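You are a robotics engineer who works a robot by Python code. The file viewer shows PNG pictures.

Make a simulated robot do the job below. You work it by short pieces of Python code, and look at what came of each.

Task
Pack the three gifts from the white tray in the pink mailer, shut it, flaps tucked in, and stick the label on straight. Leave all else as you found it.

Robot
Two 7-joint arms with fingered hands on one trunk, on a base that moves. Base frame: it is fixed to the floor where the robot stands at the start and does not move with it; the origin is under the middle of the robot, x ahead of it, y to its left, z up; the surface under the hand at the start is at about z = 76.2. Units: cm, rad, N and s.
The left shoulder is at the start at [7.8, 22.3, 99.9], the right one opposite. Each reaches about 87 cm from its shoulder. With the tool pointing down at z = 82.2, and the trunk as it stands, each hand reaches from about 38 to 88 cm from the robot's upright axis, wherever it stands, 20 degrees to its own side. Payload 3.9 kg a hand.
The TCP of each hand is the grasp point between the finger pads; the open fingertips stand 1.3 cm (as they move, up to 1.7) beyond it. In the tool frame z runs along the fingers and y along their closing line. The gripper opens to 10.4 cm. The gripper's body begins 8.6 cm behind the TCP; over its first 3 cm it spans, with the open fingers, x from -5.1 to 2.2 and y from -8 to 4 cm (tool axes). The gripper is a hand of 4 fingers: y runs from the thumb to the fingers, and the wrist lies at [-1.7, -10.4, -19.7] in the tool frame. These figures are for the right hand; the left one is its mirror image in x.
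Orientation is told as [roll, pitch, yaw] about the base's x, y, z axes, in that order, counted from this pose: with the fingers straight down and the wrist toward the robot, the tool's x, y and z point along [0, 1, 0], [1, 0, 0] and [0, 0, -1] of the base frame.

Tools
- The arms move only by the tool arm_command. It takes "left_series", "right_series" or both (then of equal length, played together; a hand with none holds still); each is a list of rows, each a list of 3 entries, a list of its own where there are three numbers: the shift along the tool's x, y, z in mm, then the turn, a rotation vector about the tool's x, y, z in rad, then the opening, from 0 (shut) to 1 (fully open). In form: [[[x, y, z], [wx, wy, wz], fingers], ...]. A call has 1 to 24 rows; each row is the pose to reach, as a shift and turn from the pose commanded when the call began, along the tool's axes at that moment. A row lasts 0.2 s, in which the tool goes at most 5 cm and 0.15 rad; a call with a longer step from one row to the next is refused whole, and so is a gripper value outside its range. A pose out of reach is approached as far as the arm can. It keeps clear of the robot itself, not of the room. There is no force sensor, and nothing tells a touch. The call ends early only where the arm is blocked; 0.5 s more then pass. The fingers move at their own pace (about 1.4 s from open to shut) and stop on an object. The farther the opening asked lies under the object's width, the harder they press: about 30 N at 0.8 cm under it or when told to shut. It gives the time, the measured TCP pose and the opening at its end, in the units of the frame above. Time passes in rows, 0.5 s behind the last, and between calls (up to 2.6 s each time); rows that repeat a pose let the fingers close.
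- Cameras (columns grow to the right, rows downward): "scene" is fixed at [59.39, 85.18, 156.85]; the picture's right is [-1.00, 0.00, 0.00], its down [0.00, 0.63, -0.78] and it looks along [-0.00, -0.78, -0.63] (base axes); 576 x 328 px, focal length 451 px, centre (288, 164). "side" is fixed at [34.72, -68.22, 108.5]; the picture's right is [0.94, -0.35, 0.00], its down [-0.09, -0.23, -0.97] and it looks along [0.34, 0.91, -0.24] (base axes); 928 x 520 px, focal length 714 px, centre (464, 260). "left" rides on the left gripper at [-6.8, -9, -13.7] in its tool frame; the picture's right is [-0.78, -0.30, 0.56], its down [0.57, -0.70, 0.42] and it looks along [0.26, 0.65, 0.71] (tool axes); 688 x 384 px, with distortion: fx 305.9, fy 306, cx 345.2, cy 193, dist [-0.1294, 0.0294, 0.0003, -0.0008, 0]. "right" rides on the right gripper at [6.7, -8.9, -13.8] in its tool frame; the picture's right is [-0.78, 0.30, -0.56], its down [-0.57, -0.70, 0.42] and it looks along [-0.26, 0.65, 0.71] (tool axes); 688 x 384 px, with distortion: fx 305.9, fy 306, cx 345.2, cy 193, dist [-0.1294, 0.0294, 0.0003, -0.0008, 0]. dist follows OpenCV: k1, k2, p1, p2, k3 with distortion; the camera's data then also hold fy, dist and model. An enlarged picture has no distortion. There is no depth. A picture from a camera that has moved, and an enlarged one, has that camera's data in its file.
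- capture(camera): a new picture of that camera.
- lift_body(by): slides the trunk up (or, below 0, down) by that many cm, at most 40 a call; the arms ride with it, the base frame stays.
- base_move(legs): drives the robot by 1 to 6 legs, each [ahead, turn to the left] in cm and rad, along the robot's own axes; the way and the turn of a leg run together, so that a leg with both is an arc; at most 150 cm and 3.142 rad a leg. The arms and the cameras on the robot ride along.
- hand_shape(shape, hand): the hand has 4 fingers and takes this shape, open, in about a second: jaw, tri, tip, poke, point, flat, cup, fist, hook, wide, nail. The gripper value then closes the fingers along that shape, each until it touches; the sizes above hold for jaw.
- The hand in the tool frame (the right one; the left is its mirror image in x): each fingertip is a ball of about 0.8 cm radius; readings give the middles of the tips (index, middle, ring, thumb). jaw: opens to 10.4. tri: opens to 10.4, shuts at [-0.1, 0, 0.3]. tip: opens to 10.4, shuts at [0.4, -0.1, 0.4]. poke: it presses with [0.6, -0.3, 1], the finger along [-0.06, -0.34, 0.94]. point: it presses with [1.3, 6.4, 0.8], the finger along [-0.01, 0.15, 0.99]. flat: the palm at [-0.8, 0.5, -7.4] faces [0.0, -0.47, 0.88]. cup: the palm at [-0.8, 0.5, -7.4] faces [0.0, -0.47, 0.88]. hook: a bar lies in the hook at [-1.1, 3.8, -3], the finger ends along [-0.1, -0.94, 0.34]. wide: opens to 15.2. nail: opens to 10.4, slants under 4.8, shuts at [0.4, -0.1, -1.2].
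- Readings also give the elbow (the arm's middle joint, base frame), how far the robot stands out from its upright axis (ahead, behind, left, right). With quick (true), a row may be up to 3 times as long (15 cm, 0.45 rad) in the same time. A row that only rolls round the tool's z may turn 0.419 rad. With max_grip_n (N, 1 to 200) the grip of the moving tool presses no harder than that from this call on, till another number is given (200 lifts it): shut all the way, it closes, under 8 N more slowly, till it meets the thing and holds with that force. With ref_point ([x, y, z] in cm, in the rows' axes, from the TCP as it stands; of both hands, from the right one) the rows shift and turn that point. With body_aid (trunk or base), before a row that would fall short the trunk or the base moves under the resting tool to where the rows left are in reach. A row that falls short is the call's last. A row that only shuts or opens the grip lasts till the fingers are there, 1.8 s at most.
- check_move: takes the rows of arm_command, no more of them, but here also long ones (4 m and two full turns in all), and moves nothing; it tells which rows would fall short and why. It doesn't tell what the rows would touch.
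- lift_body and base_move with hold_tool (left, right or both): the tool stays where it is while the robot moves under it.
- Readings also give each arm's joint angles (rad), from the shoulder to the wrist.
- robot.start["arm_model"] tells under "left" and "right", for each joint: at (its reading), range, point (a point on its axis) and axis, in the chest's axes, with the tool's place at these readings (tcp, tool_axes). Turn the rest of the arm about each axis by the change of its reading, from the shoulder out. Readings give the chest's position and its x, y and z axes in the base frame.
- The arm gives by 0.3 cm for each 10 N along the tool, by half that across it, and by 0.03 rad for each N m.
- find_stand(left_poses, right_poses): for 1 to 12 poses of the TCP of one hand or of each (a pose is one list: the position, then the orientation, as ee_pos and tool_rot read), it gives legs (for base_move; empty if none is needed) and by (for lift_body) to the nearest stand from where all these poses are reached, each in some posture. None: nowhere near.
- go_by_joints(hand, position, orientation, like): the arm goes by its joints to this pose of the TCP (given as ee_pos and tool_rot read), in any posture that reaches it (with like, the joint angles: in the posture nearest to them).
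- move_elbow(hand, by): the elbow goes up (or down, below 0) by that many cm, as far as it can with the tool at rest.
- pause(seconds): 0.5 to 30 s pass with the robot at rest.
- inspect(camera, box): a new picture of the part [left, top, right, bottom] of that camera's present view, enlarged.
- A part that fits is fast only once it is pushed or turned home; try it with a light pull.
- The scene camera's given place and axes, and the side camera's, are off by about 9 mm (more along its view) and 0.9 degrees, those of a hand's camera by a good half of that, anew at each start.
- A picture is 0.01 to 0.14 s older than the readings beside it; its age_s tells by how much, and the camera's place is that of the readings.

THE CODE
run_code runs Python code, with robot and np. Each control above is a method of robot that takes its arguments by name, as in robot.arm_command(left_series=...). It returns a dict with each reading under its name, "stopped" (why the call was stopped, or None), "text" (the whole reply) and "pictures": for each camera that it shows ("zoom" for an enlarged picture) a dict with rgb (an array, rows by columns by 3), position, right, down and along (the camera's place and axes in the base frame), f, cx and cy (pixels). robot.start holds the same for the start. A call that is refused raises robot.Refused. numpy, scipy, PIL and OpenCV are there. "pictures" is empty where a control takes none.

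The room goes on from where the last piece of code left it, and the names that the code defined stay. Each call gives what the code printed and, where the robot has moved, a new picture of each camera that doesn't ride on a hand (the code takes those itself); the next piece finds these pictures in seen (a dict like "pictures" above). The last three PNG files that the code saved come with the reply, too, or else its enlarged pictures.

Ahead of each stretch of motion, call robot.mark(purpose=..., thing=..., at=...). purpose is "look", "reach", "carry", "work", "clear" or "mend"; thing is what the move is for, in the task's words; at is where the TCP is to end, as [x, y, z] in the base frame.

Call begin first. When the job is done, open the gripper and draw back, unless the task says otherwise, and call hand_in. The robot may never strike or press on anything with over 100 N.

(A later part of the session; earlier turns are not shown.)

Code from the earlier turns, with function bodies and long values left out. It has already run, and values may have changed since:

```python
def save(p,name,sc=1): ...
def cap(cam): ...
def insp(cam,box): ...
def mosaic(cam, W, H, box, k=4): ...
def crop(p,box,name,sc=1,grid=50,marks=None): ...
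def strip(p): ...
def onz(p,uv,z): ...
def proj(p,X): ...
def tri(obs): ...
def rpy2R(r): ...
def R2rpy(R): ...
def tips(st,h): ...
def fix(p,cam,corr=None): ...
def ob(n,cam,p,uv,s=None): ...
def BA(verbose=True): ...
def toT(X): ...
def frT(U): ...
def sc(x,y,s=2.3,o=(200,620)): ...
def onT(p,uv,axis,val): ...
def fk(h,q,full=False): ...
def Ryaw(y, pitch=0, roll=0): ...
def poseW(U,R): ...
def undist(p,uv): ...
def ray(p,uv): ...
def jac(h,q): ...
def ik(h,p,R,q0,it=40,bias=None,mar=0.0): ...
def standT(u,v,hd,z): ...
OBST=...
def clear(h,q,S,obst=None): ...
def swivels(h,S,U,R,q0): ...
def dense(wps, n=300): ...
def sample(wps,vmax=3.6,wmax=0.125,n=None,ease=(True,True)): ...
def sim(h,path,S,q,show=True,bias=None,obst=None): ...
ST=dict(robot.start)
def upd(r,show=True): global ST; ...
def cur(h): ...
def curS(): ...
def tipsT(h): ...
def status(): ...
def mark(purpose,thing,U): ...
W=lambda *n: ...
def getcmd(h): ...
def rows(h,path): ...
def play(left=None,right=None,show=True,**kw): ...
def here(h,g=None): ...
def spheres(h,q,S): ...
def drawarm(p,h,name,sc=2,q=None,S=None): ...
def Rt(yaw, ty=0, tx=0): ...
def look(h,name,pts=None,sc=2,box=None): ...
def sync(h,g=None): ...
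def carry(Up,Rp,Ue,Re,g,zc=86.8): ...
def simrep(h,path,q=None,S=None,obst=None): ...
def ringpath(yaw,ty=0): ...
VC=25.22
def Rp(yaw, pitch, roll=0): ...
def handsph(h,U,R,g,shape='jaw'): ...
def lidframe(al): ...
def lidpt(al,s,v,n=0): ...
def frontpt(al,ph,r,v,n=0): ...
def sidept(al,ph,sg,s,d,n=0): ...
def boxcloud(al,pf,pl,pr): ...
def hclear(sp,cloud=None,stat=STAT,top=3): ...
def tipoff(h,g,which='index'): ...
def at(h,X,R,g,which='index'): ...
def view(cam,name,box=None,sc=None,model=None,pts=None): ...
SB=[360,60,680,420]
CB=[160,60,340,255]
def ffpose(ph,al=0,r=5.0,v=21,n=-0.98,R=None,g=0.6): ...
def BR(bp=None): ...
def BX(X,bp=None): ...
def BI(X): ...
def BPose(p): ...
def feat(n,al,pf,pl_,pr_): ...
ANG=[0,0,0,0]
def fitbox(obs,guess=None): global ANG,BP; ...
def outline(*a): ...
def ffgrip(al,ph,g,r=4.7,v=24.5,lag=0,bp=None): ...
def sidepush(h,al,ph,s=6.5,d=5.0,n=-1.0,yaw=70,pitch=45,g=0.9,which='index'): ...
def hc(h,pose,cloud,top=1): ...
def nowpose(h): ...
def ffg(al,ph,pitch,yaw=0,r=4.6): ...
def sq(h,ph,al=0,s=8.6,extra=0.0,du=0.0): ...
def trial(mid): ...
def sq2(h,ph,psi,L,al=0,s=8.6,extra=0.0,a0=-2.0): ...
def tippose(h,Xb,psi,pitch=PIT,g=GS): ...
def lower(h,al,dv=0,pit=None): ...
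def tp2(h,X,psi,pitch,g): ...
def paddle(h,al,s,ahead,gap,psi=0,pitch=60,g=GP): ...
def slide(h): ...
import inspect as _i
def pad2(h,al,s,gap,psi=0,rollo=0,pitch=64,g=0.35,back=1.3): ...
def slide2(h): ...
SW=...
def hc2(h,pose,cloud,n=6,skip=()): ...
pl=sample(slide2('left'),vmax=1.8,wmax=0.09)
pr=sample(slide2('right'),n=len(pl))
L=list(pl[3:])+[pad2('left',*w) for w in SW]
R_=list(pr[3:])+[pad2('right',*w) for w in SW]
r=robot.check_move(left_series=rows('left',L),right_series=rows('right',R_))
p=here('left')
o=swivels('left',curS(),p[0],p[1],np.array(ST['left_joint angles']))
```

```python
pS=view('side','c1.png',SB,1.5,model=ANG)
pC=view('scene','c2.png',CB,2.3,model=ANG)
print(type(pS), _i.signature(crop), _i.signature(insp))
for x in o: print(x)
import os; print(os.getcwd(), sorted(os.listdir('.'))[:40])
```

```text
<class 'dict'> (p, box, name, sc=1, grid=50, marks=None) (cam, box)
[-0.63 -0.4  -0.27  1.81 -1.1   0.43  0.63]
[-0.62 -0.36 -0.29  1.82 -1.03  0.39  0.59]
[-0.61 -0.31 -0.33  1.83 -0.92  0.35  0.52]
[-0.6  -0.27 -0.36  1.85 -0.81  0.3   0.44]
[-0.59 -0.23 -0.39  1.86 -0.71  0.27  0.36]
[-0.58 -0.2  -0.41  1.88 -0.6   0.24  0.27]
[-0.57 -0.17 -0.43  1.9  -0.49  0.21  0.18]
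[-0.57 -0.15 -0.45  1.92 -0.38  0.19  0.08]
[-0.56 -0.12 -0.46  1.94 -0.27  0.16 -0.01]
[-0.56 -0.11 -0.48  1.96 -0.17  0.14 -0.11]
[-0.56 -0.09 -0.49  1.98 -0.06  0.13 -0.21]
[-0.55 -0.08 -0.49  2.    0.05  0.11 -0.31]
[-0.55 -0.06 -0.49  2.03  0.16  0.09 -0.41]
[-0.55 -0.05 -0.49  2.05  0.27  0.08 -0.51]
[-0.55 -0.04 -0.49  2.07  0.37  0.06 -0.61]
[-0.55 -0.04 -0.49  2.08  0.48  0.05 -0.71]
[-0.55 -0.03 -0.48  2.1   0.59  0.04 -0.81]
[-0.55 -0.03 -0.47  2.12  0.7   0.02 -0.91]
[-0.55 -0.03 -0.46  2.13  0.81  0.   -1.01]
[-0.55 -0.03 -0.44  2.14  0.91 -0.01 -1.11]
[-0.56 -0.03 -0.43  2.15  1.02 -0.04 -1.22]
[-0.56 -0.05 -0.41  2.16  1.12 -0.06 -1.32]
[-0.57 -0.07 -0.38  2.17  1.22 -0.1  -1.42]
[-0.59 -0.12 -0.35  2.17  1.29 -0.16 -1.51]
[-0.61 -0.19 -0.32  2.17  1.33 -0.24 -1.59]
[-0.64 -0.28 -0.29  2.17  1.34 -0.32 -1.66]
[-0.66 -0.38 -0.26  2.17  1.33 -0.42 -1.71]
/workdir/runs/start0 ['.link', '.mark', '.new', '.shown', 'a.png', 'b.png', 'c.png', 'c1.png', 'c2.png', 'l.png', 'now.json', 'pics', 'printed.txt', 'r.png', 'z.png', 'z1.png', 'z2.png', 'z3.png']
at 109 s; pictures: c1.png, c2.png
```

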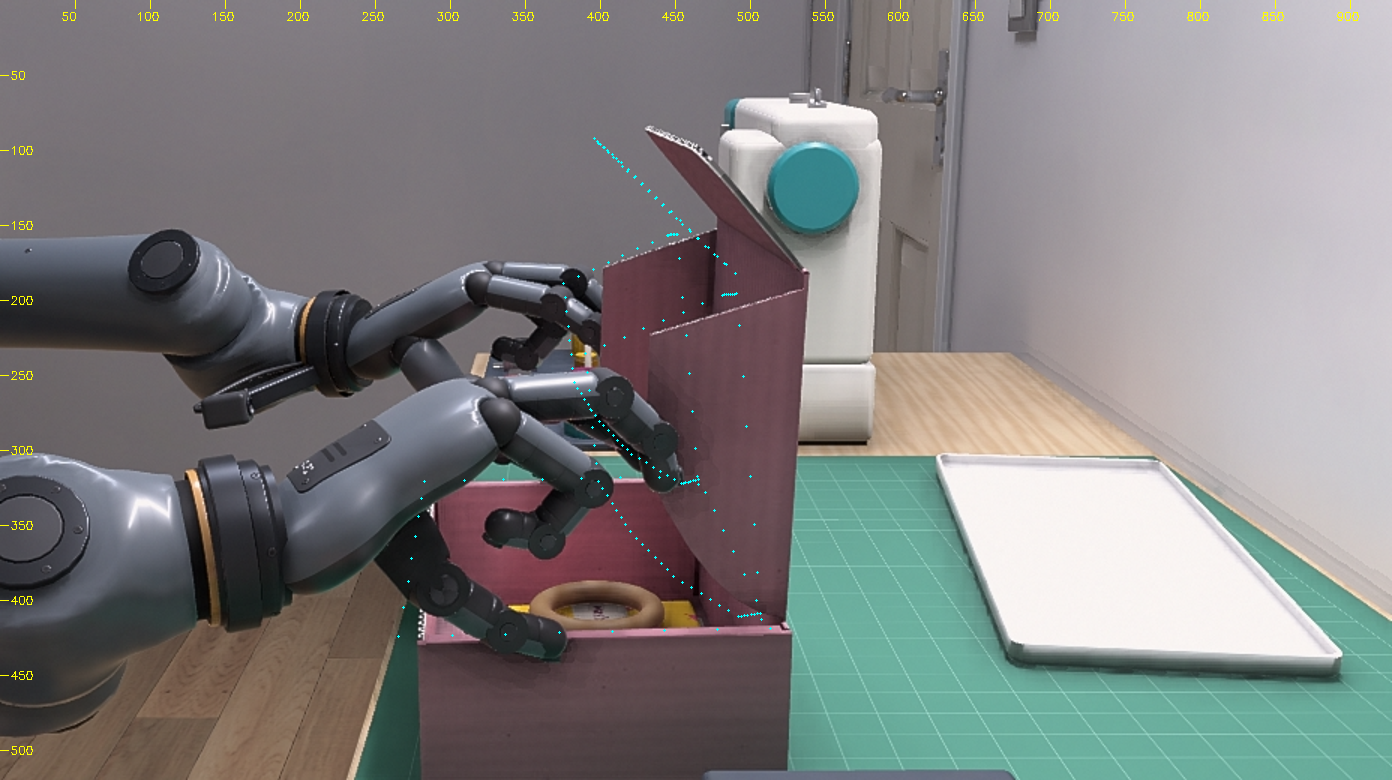

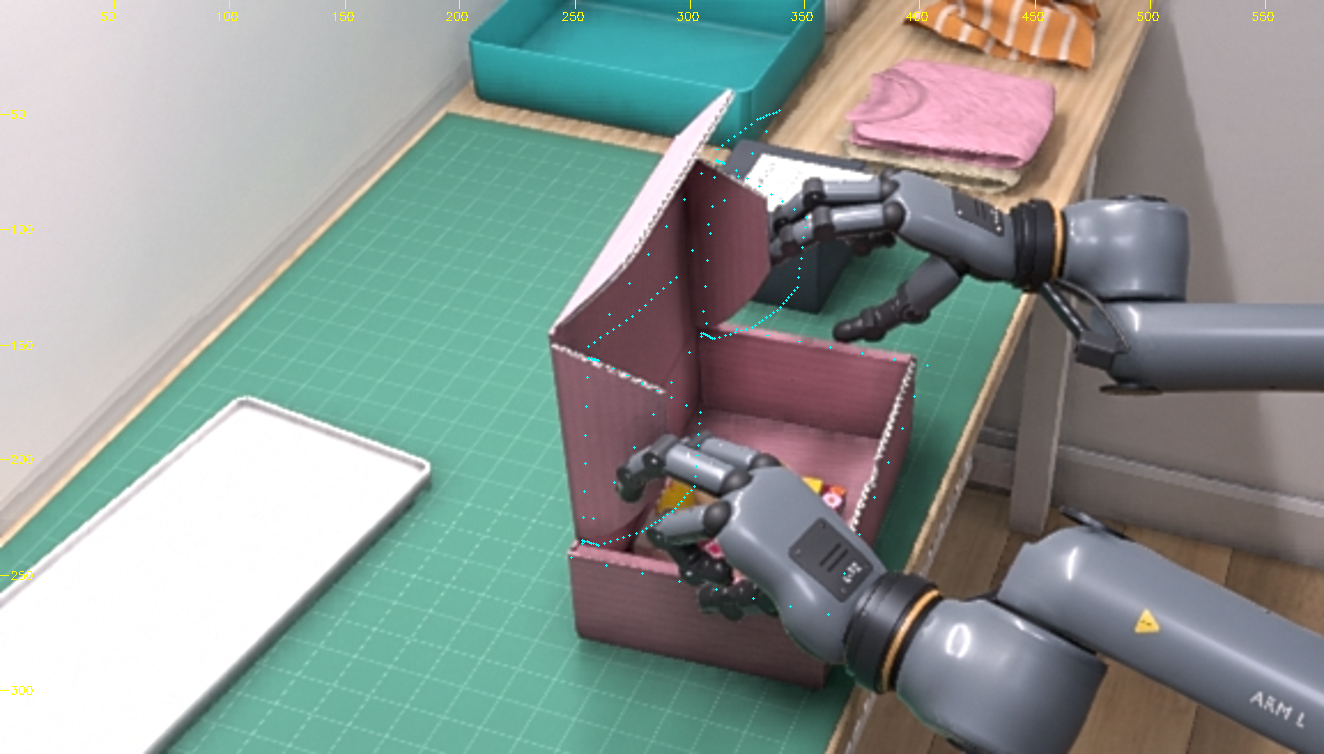

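```python
fitbox([(pS,1.5,dict(FRt=(417,643),BRt=(791,634),lidR=(807,270),rfT=(650,333),lfT=(603,267))),(pC,2.3,dict(FRt=(916,357),BLt=(569,551),BLb=(578,636),FLb=(825,688),lidL=(551,333),lfT=(665,392)))])
print('tips',[np.round(BI(tipsT(h)[0]),2) for h in ('left','right')])
def appr(h,pit,back=2.0,out=3.0):
    return [here(h),tp2(h,(60.6,13.6,91.8),17,(57+pit)/2+2,0.55),pad2(h,0,13.2,out,10,0,pit,0.35,back+0.3),pad2(h,0,13.3,out*0.45,3,0,pit,0.35,back+0.8),pad2(h,0,13.3,0.2,0,0,pit,0.35,back)]
for pit in (64,70,75):
    W={h:appr(h,pit)+[pad2(h,al,s,gap,psi,ro,pit,0.35,2.0) for al,s,gap,psi,ro in SW[2:]] for h in ('left','right')}
    L=sample(W['left'],n=24); R_=sample(W['right'],n=24)
    print('pitch',pit)
    simrep('left',L,obst={'table':OBST['table']}); simrep('right',R_,obst={'table':OBST['table']})
    r=robot.check_move(left_series=rows('left',L),right_series=rows('right',R_)); print(r['text'][:420])
```

```text
BP [-1.99 -3.6   3.87] ANG [ -2.33  40.55  88.73 101.78] res [ 0.07 -0.01  0.05 -0.1   0.06  0.17 -0.12 -0.06 -0.1  -0.05  0.09 -0.04  0.03  0.01  0.01 -0.08 -0.08 -0.01 -0.09  0.06  0.02 -0.01]
tips [array([60.65, 37.14, 91.55]), array([60.07, 14.53, 91.22])]
pitch 64
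24 rows; min clear (6.2, 'cam', 'table') row 23 max err 0.00 min margin 0.00 j2 row 13 min|q6| 0.07 end el [ 1.74 45.06 95.45] [-0.52 -0.14 -0.55  1.89  0.59  0.41 -1.09] end clear (6.2, 'cam', 'table')
24 rows; min clear (5.7, 'cam', 'table') row 23 max err 0.01 min margin 0.15 j2 row 18 min|q6| 0.30 end el [ 4.21 12.38 94.23] [-0.41 -0.19 -0.06  1.68 -0.71  0.52  0.37] end clear (5.7, 'cam', 'table')
every row is in reach
left fingertips at the last pose, as now bent (base frame): [[66.6, 10.8, 89.1], [67.3, 12.8, 89.3], [61.1, 17.3, 87.9], [63.8, 14.2, 81.9]]
right fingertips at the last pose, as now bent (base frame): [[60.0, -11.3, 89.1], [59.4, -13.4, 89.3], [51.8, -13.8, 87.8], [55.7, -12.6, 81.6]]
pitch 70
24 rows; min clear (4.6, 'cam', 'table') row 23 max err 0.00 min margin 0.09 j2 row 14 min|q6| 0.07 end el [ 3.16 45.9  94.74] [-0.46 -0.11 -0.54  1.78  0.42  0.55 -0.9 ] end clear (4.6, 'cam', 'table')
24 rows; min clear (4.0, 'cam', 'table') row 23 max err 0.01 min margin 0.12 j2 row 17 min|q6| 0.38 end el [ 5.57 12.44 93.91] [-0.36 -0.2  -0.03  1.6  -0.64  0.65  0.29] end clear (4.0, 'cam', 'table')
every row is in reach
left fingertips at the last pose, as now bent (base frame): [[66.8, 10.6, 89.6], [67.5, 12.7, 89.9], [61.5, 17.2, 87.7], [64.7, 13.8, 82.0]]
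right fingertips at the last pose, as now bent (base frame): [[60.2, -11.2, 89.7], [59.6, -13.3, 89.8], [52.2, -13.9, 87.6], [56.7, -12.8, 81.8]]
pitch 75
24 rows; min clear (3.2, 'cam', 'table') row 23 max err 0.00 min margin 0.19 j2 row 15 min|q6| 0.07 end el [ 4.82 48.02 93.9 ] [-0.39 -0.04 -0.56  1.71  0.45  0.68 -0.87] end clear (3.2, 'cam', 'table')
24 rows; min clear (2.6, 'cam', 'table') row 23 max err 0.01 min margin 0.11 j2 row 17 min|q6| 0.38 end el [ 6.81 12.23 93.62] [-0.31 -0.19 -0.    1.53 -0.58  0.77  0.24] end clear (2.6, 'cam', 'table')
every row is in reach
left fingertips at the last pose, as now bent (base frame): [[66.9, 10.5, 90.1], [67.6, 12.6, 90.3], [61.9, 17.1, 87.6], [65.5, 13.5, 82.3]]
right fingertips at the last pose, as now bent (base frame): [[60.3, -11.2, 90.1], [59.8, -13.3, 90.3], [52.6, -14.0, 87.4], [57.5, -13.0, 82.0]]
at 109 s; pictures: scene, side
```

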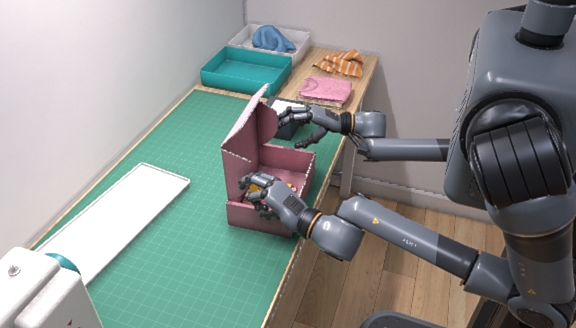

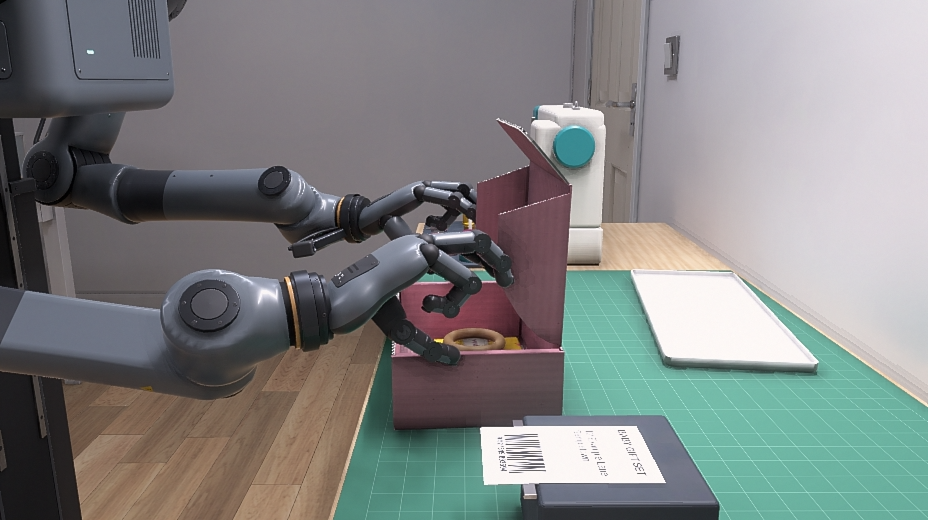

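```python
PITP=70; BK=2.0
def appr(h):
    g0=here(h)[2]
    return [here(h),tp2(h,(61.3,13.5,91.9),17,63,g0),pad2(h,-2,13.2,3.0,9,0,PITP,0.35,BK+0.3),pad2(h,-2,13.3,1.4,3,0,PITP,0.35,BK+0.9),pad2(h,-2,13.3,0.25,0,0,PITP,0.35,BK)]
L=sample(appr('left'),vmax=2.2,wmax=0.09); R_=sample(appr('right'),n=len(L))
g0=here('left')[2]; print(len(L),g0,here('right')[2])
L=[(p[0],p[1],g0 if i<3 else 0.35) for i,p in enumerate(L)]; R_=[(p[0],p[1],g0 if i<3 else 0.35) for i,p in enumerate(R_)]
for p in R_: 
    sp=[x for x in handsph('right',p[0],p[1],p[2],'tri') if x[2]=='index_tip'][0]
    print(np.round(BI(sp[0]),1),hc2('right',p,boxcloud(-2,42,60,60),4,skip=('rf',)) if False else [x for x in hc2('right',p,boxcloud(-2,42,60,60),12) if x[2]!='rf'][:3])
for al,s,gap,psi,ro in SW[2:]:
    p=pad2('right',al,s,gap,psi,ro,PITP,0.35,BK)
    print(round(al),hc2('right',p,boxcloud(al,42,100,100),8))
r=robot.check_move(left_series=rows('left',L),right_series=rows('right',R_)); print(r['text'][:60])
```

```text
11 0.6338272304925842 0.6535641234588658
[60.1 13.8 91.2] [(0.6, 'thumb_tip', 'wr'), (0.8, 'thumb', 'wr'), (2.9, 'thumb', 'front')]
[60.5 12.5 91.5] [(1.8, 'thumb_tip', 'wr'), (2.0, 'thumb', 'wr'), (3.9, 'thumb', 'front')]
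[62.1 11.6 92.1] [(2.6, 'thumb_tip', 'wr'), (2.8, 'thumb', 'wr'), (4.3, 'index_tip', 'lid')]
[63.6 11.2 91.4] [(3.4, 'index_tip', 'lid'), (3.5, 'thumb_tip', 'wr'), (3.6, 'index', 'lid')]
[65.8 11.  92.1] [(2.5, 'index_tip', 'lid'), (2.6, 'index', 'lid'), (2.8, 'cam', 'front')]
[68.  10.9 92.7] [(1.6, 'cam', 'front'), (1.6, 'cam', 'wr'), (2.7, 'index', 'lid')]
[70.2 10.9 93.3] [(1.6, 'cam', 'front'), (1.6, 'cam', 'wr'), (2.9, 'index', 'lid')]
[71.9 11.1 93.7] [(1.9, 'cam', 'wr'), (2.7, 'cam', 'front'), (2.9, 'index', 'lid')]
[72.3 12.  93.8] [(1.7, 'index', 'lid'), (2.1, 'thumb', 'lid'), (2.2, 'wrist', 'front')]
[71.7 12.7 93.8] [(0.7, 'index', 'lid'), (1.2, 'thumb', 'lid'), (1.2, 'wrist', 'front')]
[71.4 12.9 93.8] [(0.6, 'index', 'lid'), (1.1, 'thumb', 'lid'), (1.1, 'wrist', 'front')]
12 [(-0.2, 'index', 'rf'), (0.1, 'index', 'lid'), (0.1, 'palm', 'rf'), (0.5, 'thumb', 'rf'), (0.8, 'thumb', 'lid'), (1.1, 'cam', 'front'), (1.2, 'thumb_tip', 'lid'), (1.3, 'thumb_tip', 'rf')]
20 [(-0.2, 'index', 'rf'), (0.1, 'index', 'lid'), (0.1, 'palm', 'rf'), (0.6, 'thumb', 'rf'), (0.9, 'cam', 'front'), (0.9, 'thumb_tip', 'lid'), (0.9, 'thumb_tip', 'rf'), (1.0, 'thumb', 'lid')]
28 [(-0.2, 'index', 'rf'), (0.1, 'index', 'lid'), (0.1, 'palm', 'rf'), (0.7, 'thumb', 'rf'), (1.2, 'thumb_tip', 'rf'), (1.4, 'flange', 'front'), (1.4, 'flange', 'wr'), (1.4, 'thumb_tip', 'lid')]
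36 [(-0.2, 'index', 'rf'), (0.0, 'index', 'lid'), (0.3, 'palm', 'rf'), (1.0, 'thumb', 'rf'), (1.0, 'thumb', 'wr'), (1.3, 'thumb_tip', 'wr'), (1.4, 'flange', 'front'), (1.4, 'flange', 'wr')]
44 [(-0.2, 'index', 'rf'), (-0.0, 'index', 'lid'), (0.4, 'thumb', 'wr'), (0.5, 'palm', 'rf'), (0.6, 'thumb_tip', 'wr'), (0.8, 'index_tip', 'lid'), (1.0, 'index_tip', 'rf'), (1.2, 'index', 'ff')]
52 [(-0.2, 'index', 'rf'), (-0.1, 'thumb', 'wr'), (-0.0, 'index', 'lid'), (0.4, 'index_tip', 'lid'), (0.5, 'index_tip', 'rf'), (0.5, 'thumb_tip', 'wr'), (0.7, 'palm', 'rf'), (1.0, 'index', 'ff')]
every row is in reach
left fingertips at the last pose, as n
at 109 s; pictures: scene, side
```

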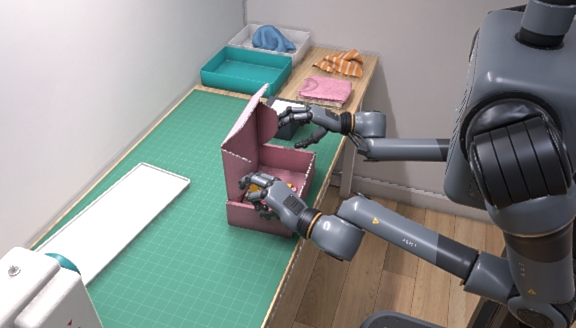

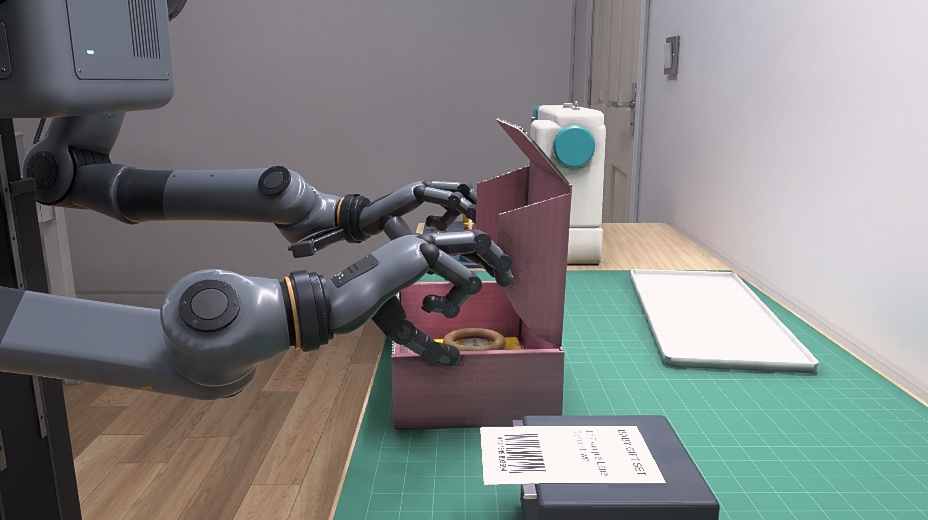

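```python
PITP=64; BK=1.8
def appr(h):
    g0=here(h)[2]
    return [here(h),tp2(h,(61.3,13.5,91.9),17,62,g0),pad2(h,-2,13.2,3.0,9,0,PITP+1,0.35,BK+0.3),pad2(h,-2,13.3,1.4,3,0,PITP,0.35,BK+0.9),pad2(h,-2,13.3,0.25,0,0,PITP,0.35,BK)]
L=sample(appr('left'),vmax=2.0,wmax=0.09); R_=sample(appr('right'),n=len(L))
gl,gr=here('left')[2],here('right')[2]
L=[(p[0],p[1],gl if i<3 else 0.35) for i,p in enumerate(L)]; R_=[(p[0],p[1],gr if i<3 else 0.35) for i,p in enumerate(R_)]
print(min([x for x in hc2('right',p,boxcloud(-2,42,60,60),14) if x[1] in('cam','wrist','flange')][:1] or [(9,)] for p in R_))
L2=L+[pad2('left',al,s,gap,psi,ro,PITP+(al-5)*0.1,0.35,BK) for al,s,gap,psi,ro in SW[2:]]
R2=R_+[pad2('right',al,s,gap,psi,ro,PITP+(al-5)*0.1,0.35,BK) for al,s,gap,psi,ro in SW[2:]]
r=robot.check_move(left_series=rows('left',L2),right_series=rows('right',R2)); print(r['text'][:200])
if r['text'].startswith('every row'):
    mark('work','side flaps and lid of the pink mailer',L[-1][0])
    play(left=L,right=R_)
    pS=view('side','c1.png',SB,1.5,model=ANG)
    pC=view('scene','c2.png',CB,2.3,model=ANG)
```

```text
[(1.5, 'flange', 'rf')]
every row is in reach
left fingertips at the last pose, as now bent (base frame): [[66.5, 10.7, 89.5], [67.2, 12.8, 89.7], [61.2, 17.3, 87.8], [64.3, 14.0, 82.0]]
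right fingertips at the last pose, as
left err [-0.01  0.07  0.07] 0.006
right err [-0.02 -0.05 -0.01] 0.002
t 114.8 stopped None base [ 6.25 28.8 ] -1.4 chest z 121.56
  left [66.42 35.54 91.2 ] rpy [ -0.74 -64.     4.63] open 3.57 el [14.91 55.77 93.2 ] q [-0.04  0.21 -0.56  1.91  1.66  0.68 -1.63]
  right [68.18  9.21 91.12] rpy [ -0.11 -63.88   4.  ] open 3.66 el [12.99 -5.63 95.32] q [-0.05  0.46 -0.35  1.92  1.74  0.35 -1.38]
at 115 s; pictures: scene, side, c1.png, c2.png
```

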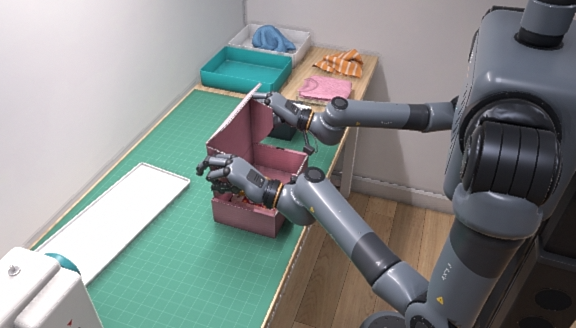

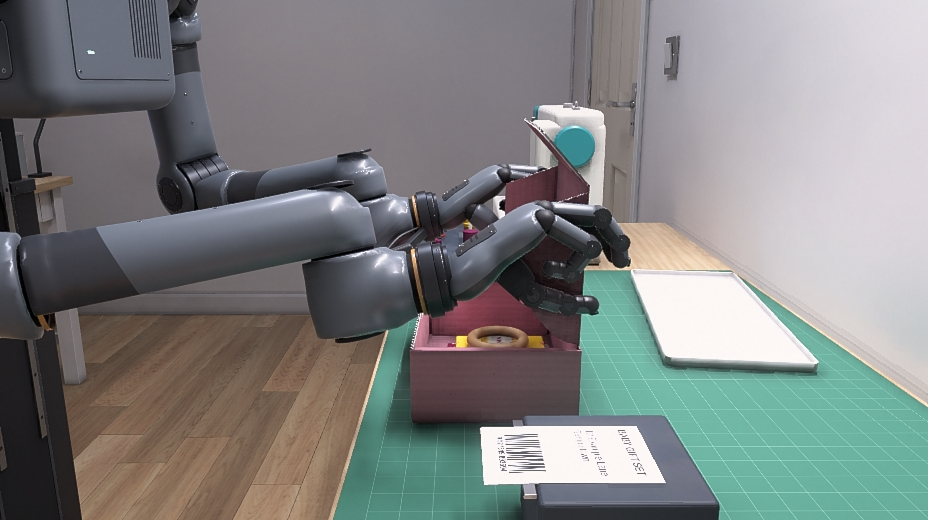

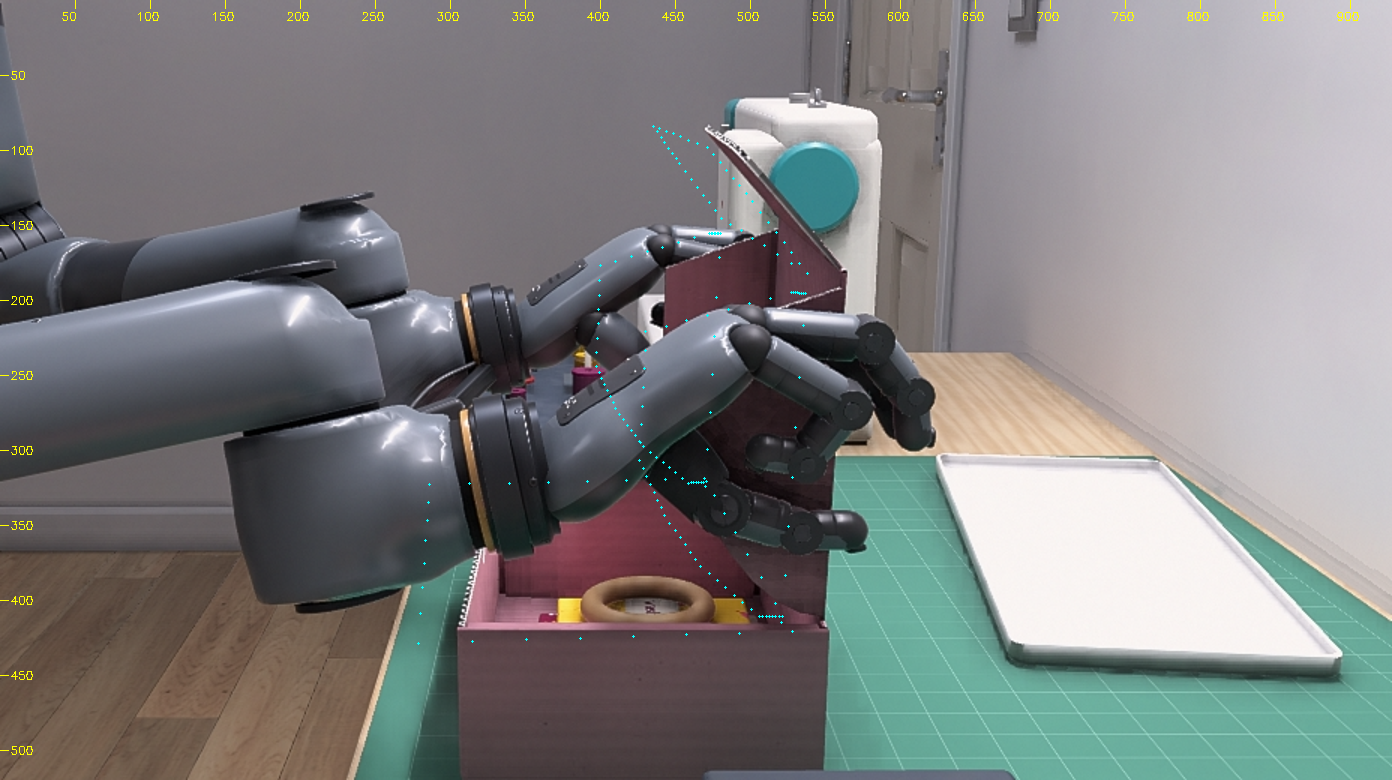

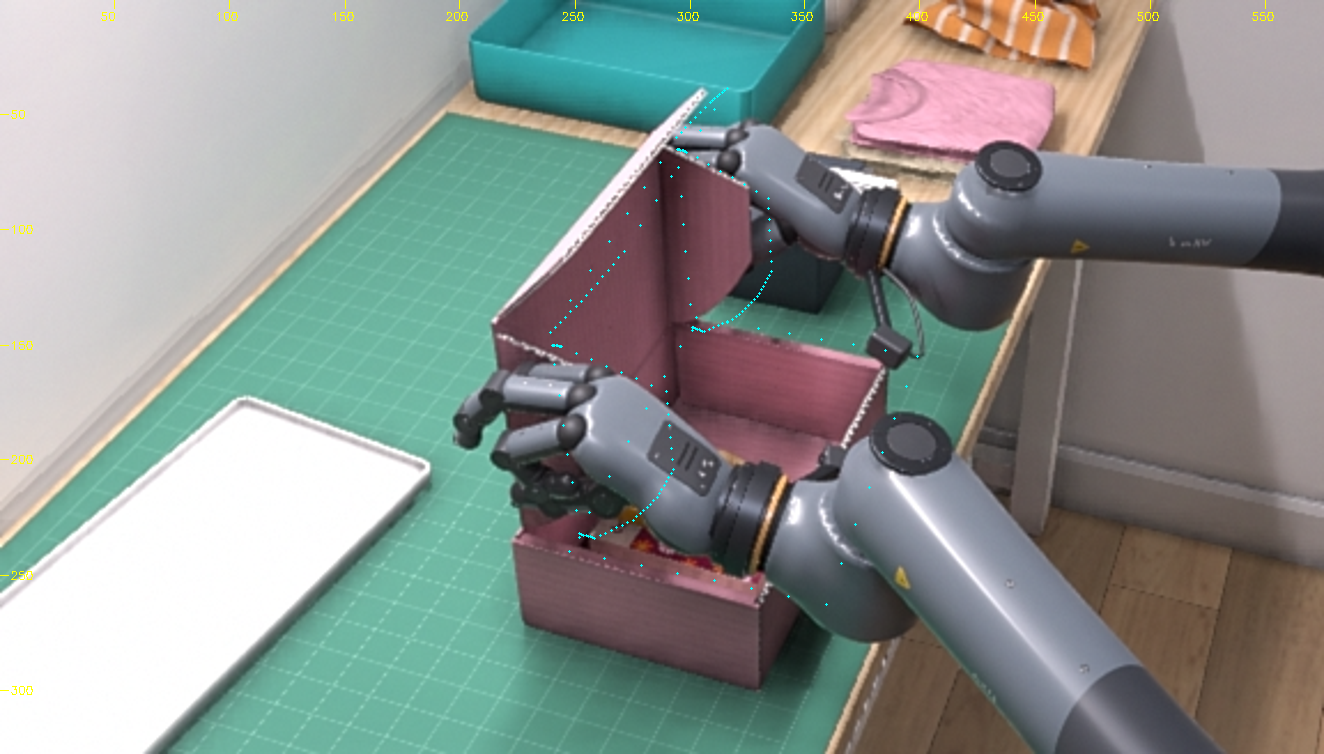

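```python
fitbox([(pS,1.5,dict(FRt=(458,627),BRt=(829,627),lidR=(846,271),lfT=(665,267))),(pC,2.3,dict(FRt=(886,365),BLt=(513,542),BLb=(525,622),FLb=(759,689),FLt=(760,602),lidL=(492,322),rfT=(750,188)))])
for h in ('left','right'):
    U,R=cur(h); sp=[x for x in handsph(h,U,R,0.35,'tri') if x[2].startswith('index')]
    print(h,[np.round(BI(x[0])-[0,VC,0],2).tolist() for x in (sp[0],sp[3],sp[6],sp[9])], hc2(h,(U,R,0.35),boxcloud(*ANG),6))
    print(ST[h+'_fingertips'])
print(lidpt(ANG[0],13.3,VC))
view('left','l.png',None,1.8,model=ANG); view('right','r.png',None,1.8,model=ANG); view('scene','c2.png',CB,2.3,model=ANG)
```

```text
BP [ 0.66 -2.76 -0.76] ANG [-1.72 40.55 98.87 88.24] res [ 0.07  0.13  0.05  0.13  0.02  0.1  -0.04  0.05  0.16 -0.09 -0.01 -0.17 -0.05  0.05  0.05  0.08 -0.06  0.26  0.02  0.07 -0.06 -0.04]
left [[60.62, 11.69, 97.24], [64.73, 12.27, 96.85], [66.31, 12.39, 95.02], [67.13, 12.45, 93.39]] [(0.5, 'index', 'lf'), (0.7, 'index', 'lid'), (1.0, 'index_tip', 'lf'), (1.0, 'palm', 'lf'), (1.1, 'index_tip', 'lid'), (1.1, 'thumb', 'lf')]
[[-0.93, 2.59, 0.46], [1.05, 2.58, 0.44], [3.0, -0.72, -5.33], [0.04, -2.68, 0.29]]
right [[62.57, -12.44, 97.16], [66.72, -12.34, 96.77], [68.29, -12.22, 94.93], [69.11, -12.15, 93.3]] [(0.3, 'index', 'lid'), (0.3, 'index', 'rf'), (0.3, 'palm', 'rf'), (0.6, 'thumb', 'rf'), (1.5, 'thumb', 'lid'), (1.5, 'thumb_tip', 'rf')]
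[[0.9, 2.16, 0.28], [-1.11, 2.31, 0.34], [-3.0, -0.7, -5.45], [0.02, -2.51, 0.16]]
[66.55 25.22 96.94]
at 115 s; pictures: l.png, r.png, c2.png
```

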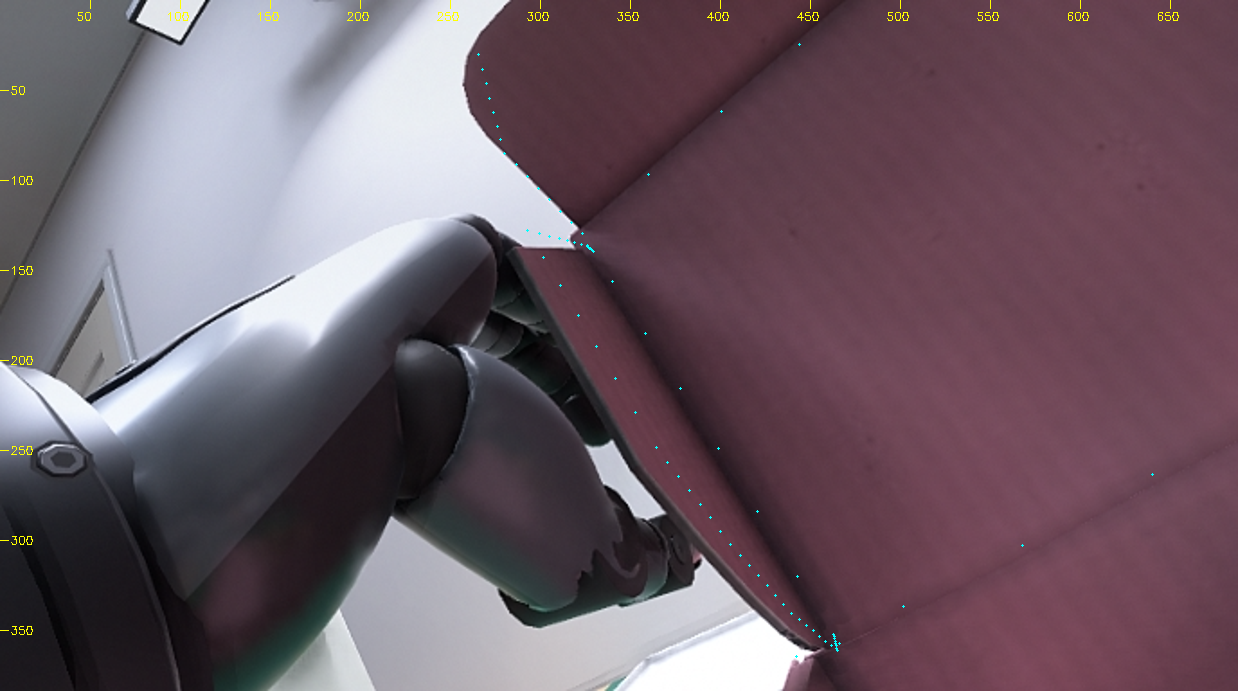

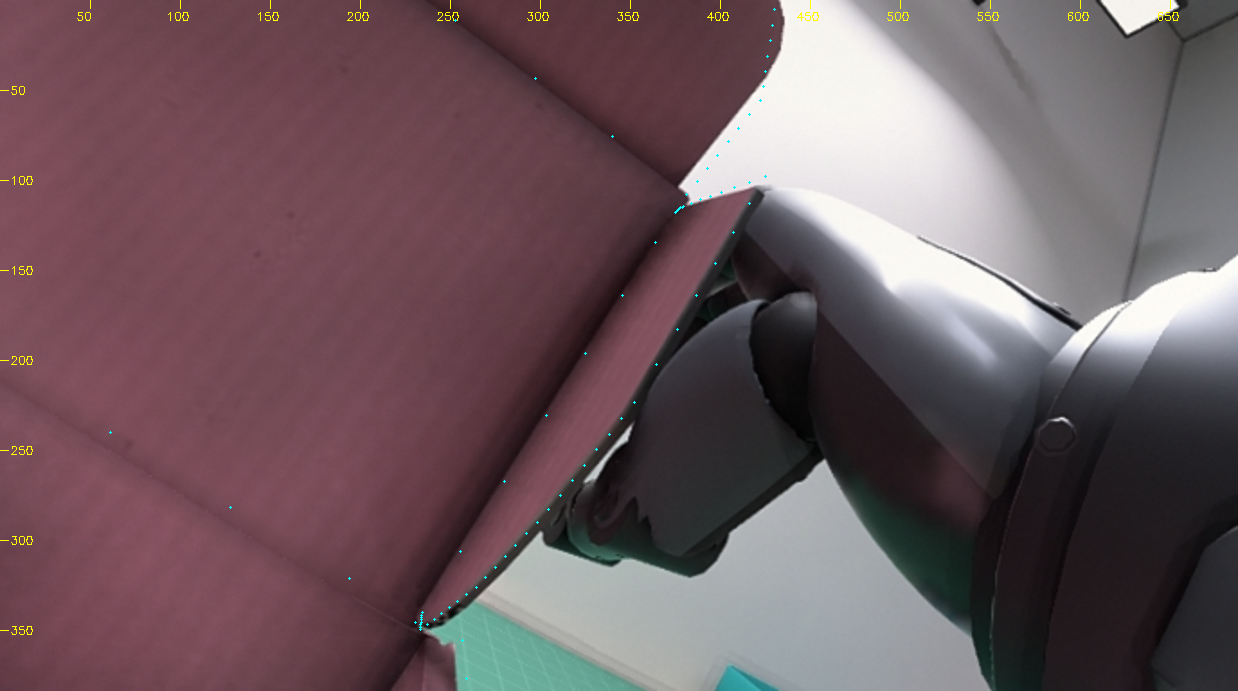

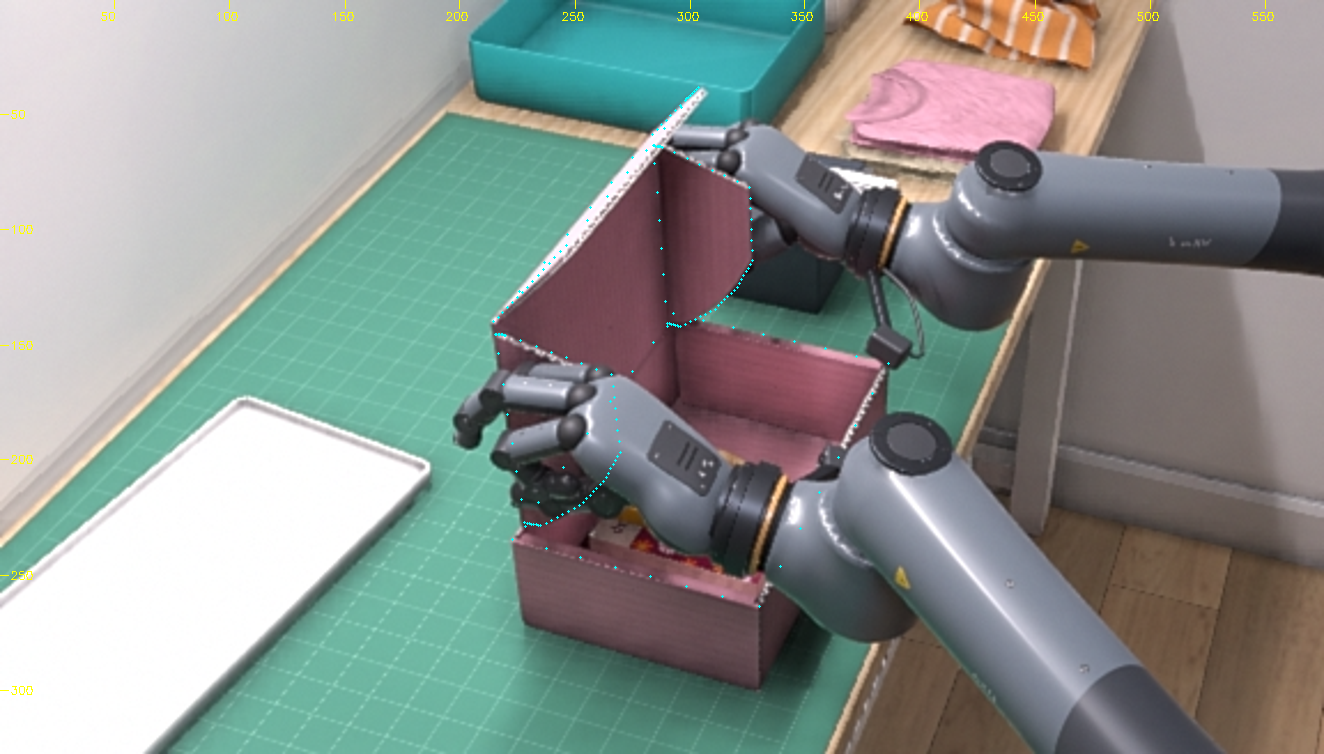

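```python
BK=2.3; AL=ANG[0]
def reap(h):
    sg=1 if h=='left' else -1
    U,R,g=here(h); B=BR()
    w=[(U,R,g),(U+B@np.array([0.15,sg*2.2,0]),R,g),(U+B@np.array([1.1,sg*4.6,0]),R,g)]
    w+=[pad2(h,AL,13.1,5.3,0,0,PITP,0.35,BK+1.0),pad2(h,AL,13.1,4.4,0,0,PITP,0.35,BK+1.2),pad2(h,AL,13.1,2.5,0,0,PITP,0.35,BK+0.3),pad2(h,AL,13.1,1.0,0,0,PITP,0.35,BK),pad2(h,AL,13.1,0.2,0,0,PITP,0.35,BK)]
    return w
L=sample(reap('left'),vmax=1.7,wmax=0.09); R_=sample(reap('right'),n=len(L))
print(len(L))
for h,P in (('left',L),('right',R_)):
    print([np.round(BI(p[0])-[0,VC,0],1)[:2].tolist() for p in P])
    print(min([x for x in hc2(h,p,boxcloud(-2,42,60,60),24) if x[1] in('cam','wrist','flange') and x[2] not in ('rf','lf')][:1] or [(9,)] for p in P))
SW2=[(8,12.6,-0.3,0,0),(20,12.4,-0.3,0,0),(36,12.3,-0.3,1,4),(52,12.3,-0.3,3,10)]
L2=L+[pad2('left',al,s,gap,psi,ro,PITP+al*0.1,0.35,BK) for al,s,gap,psi,ro in SW2]
R2=R_+[pad2('right',al,s,gap,psi,ro,PITP+al*0.1,0.35,BK) for al,s,gap,psi,ro in SW2]
r=robot.check_move(left_series=rows('left',L2),right_series=rows('right',R2)); print(r['text'][:100])
if r['text'].startswith('every row'):
    mark('mend','side flaps and lid of the pink mailer',L[-1][0])
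    play(left=L,right=R_)
    pS=view('side','c1.png',SB,1.5,model=ANG)
    pC=view('scene','c2.png',CB,2.3,model=ANG)
```

```text
11
[[65.6, 13.4], [65.7, 14.5], [65.9, 16.1], [66.6, 17.6], [68.2, 18.0], [69.9, 18.2], [70.9, 17.5], [70.3, 16.0], [69.8, 14.5], [69.8, 13.4], [69.8, 13.1]]
[(2.8, 'wrist', 'front')]
[[67.7, -13.5], [67.8, -14.6], [68.0, -16.0], [68.5, -17.3], [69.5, -18.0], [70.5, -18.2], [70.9, -17.2], [70.3, -16.0], [69.9, -14.6], [69.8, -13.5], [69.8, -13.1]]
[(2.8, 'wrist', 'front')]
every row is in reach
left fingertips at the last pose, as now bent (base frame): [[70.4, 10.5, 88.0
left err [0.13 0.05 0.08] 0.008
right err [-0.01 -0.2  -0.06] 0.009
t 117.8 stopped None base [ 6.25 28.8 ] -1.4 chest z 121.56
  left [70.72 35.47 90.96] rpy [ -0.63 -63.88  -0.52] open 3.37 el [18.63 56.03 93.21] q [ 0.07  0.23 -0.5   1.79  1.72  0.56 -1.58]
  right [70.23  9.   90.82] rpy [  0.86 -63.88  -1.21] open 3.65 el [14.68 -4.55 94.72] q [ 0.    0.4  -0.35  1.85  1.76  0.41 -1.44]
at 118 s; pictures: scene, side, c1.png, c2.png
```

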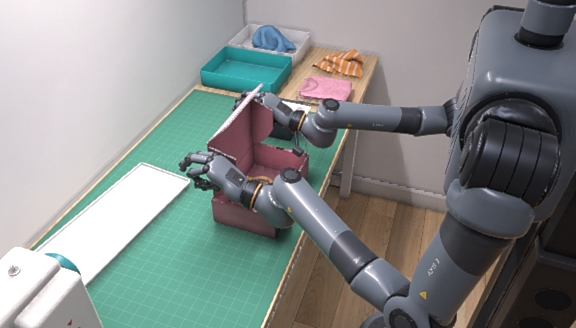

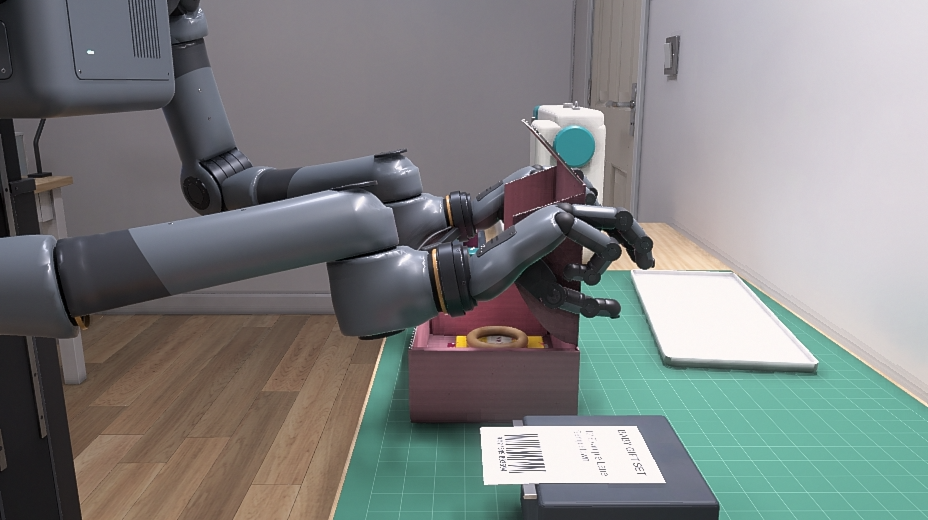

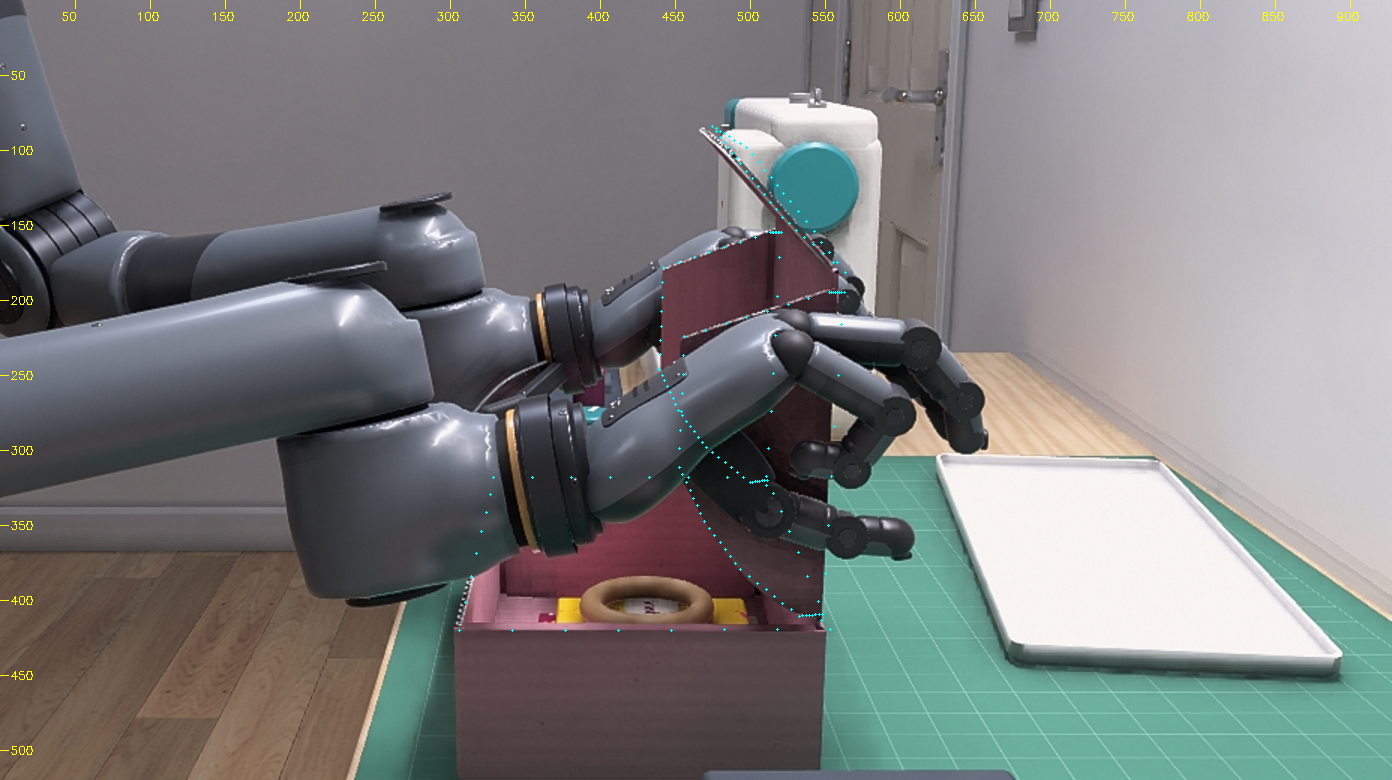

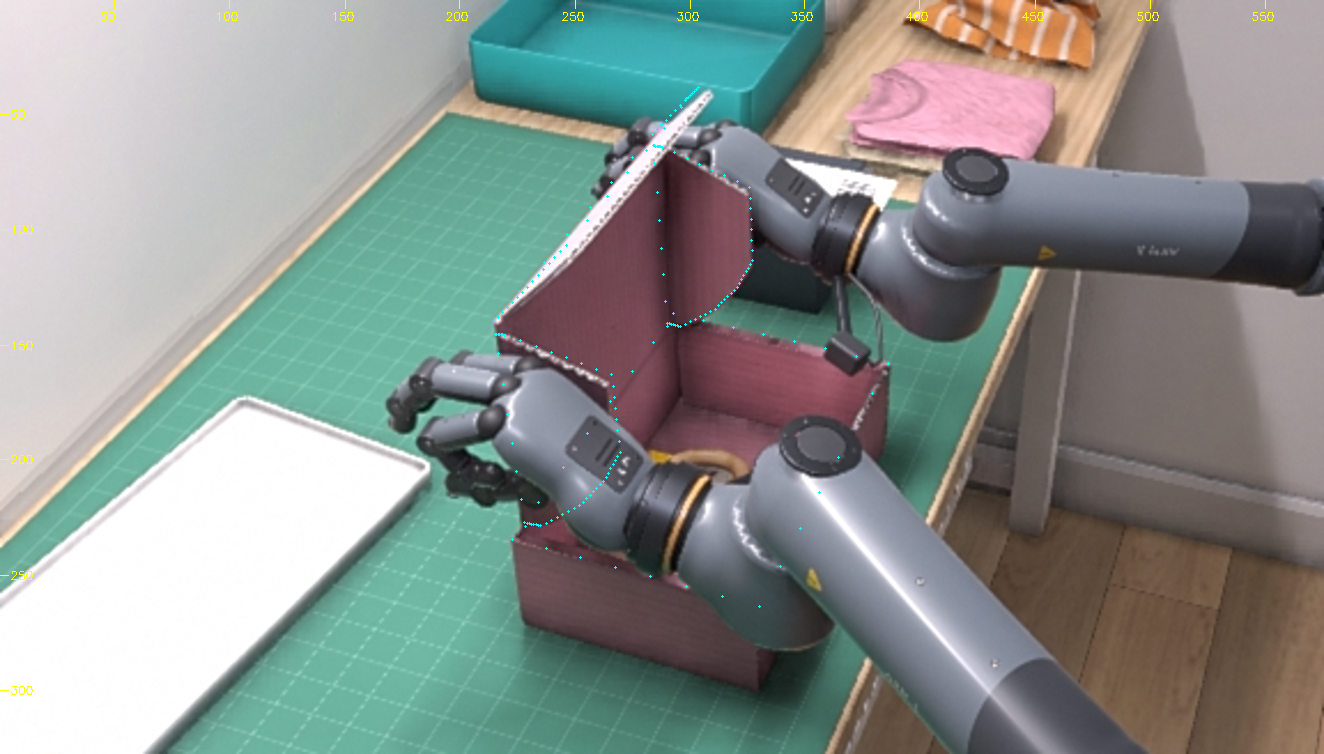

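```python
fitbox([(pS,1.5,dict(FRt=(455,628),BRt=(826,628),lidR=(839,271),lfT=(663,268),rfT=(680,337))),(pC,2.3,dict(FRt=(889,365),BLt=(513,542),BLb=(525,623),FLb=(759,690),lidL=(495,322),rfT=(750,189),lfT=(610,385)))])
for h in ('left','right'):
    U,R=cur(h); sp=[x for x in handsph(h,U,R,0.35,'tri') if x[2].startswith('index')]
    print(h,[np.round(BI(x[0])-[0,VC,0],2).tolist() for x in (sp[0],sp[3])], ST[h+'_fingertips'])
AL=ANG[0]; GAP={'left':-0.35,'right':-0.45}
def sw(h,al,s,psi=0,ro=0,gap=None): return pad2(h,al,s,GAP[h] if gap is None else gap,psi,ro,PITP+max(al,0)*0.08,0.35,BK)
P={h:[sw(h,AL,13.1,gap=-0.1),sw(h,AL,13.05),sw(h,AL+0.7,12.85),sw(h,AL+3,12.7),sw(h,6,12.6),sw(h,10.5,12.5),sw(h,14,12.45)] for h in ('left','right')}
mark('work','lid of the pink mailer',P['left'][-1][0])
play(left=P['left'],right=P['right'])
for h in ('left','right'): print(ST[h+'_fingertips'])
A2=[14]+list(ANG[1:])
pS=view('side','c1.png',SB,1.5,model=A2)
pC=view('scene','c2.png',CB,2.3,model=A2)
```

```text
BP [ 0.58 -2.68 -1.05] ANG [-1.33 40.55 93.13 89.18] res [ 0.07  0.05  0.03  0.08  0.06  0.09 -0.14 -0.06  0.01 -0.01  0.06  0.01 -0.01 -0.14 -0.04  0.02  0.03  0.1  -0.04  0.11  0.09  0.06 -0.07 -0.08]
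left [[64.85, 12.08, 97.01], [68.99, 12.32, 96.61]] [[-0.93, 2.59, 0.46], [1.05, 2.58, 0.44], [3.0, -0.72, -5.33], [0.09, -2.83, 0.38]]
right [[64.83, -12.32, 96.87], [68.98, -12.51, 96.48]] [[0.89, 2.61, 0.41], [-1.08, 2.58, 0.45], [-2.95, -0.69, -5.38], [0.0, -2.62, 0.31]]
left err [-0.08  0.29  0.25] 0.025
right err [-0.14 -0.55  0.21] 0.027
t 119.8 stopped None base [ 6.25 28.8 ] -1.4 chest z 121.49
  left [67.19 35.24 90.18] rpy [ -3.38 -65.09   1.77] open 3.63 el [16.03 57.35 92.97] q [-0.    0.27 -0.56  1.86  1.62  0.62 -1.48]
  right [66.67  9.37 90.14] rpy [  3.5  -64.8   -3.79] open 3.56 el [11.78 -4.23 94.65] q [-0.09  0.41 -0.39  1.92  1.64  0.46 -1.33]
[[-0.93, 2.59, 0.46], [1.05, 2.58, 0.44], [3.0, -0.72, -5.33], [-0.01, -2.71, 0.31]]
[[0.89, 2.65, 0.44], [-1.08, 2.58, 0.45], [-2.95, -0.69, -5.38], [-0.01, -2.57, 0.33]]
at 120 s; pictures: scene, side, c1.png, c2.png
```

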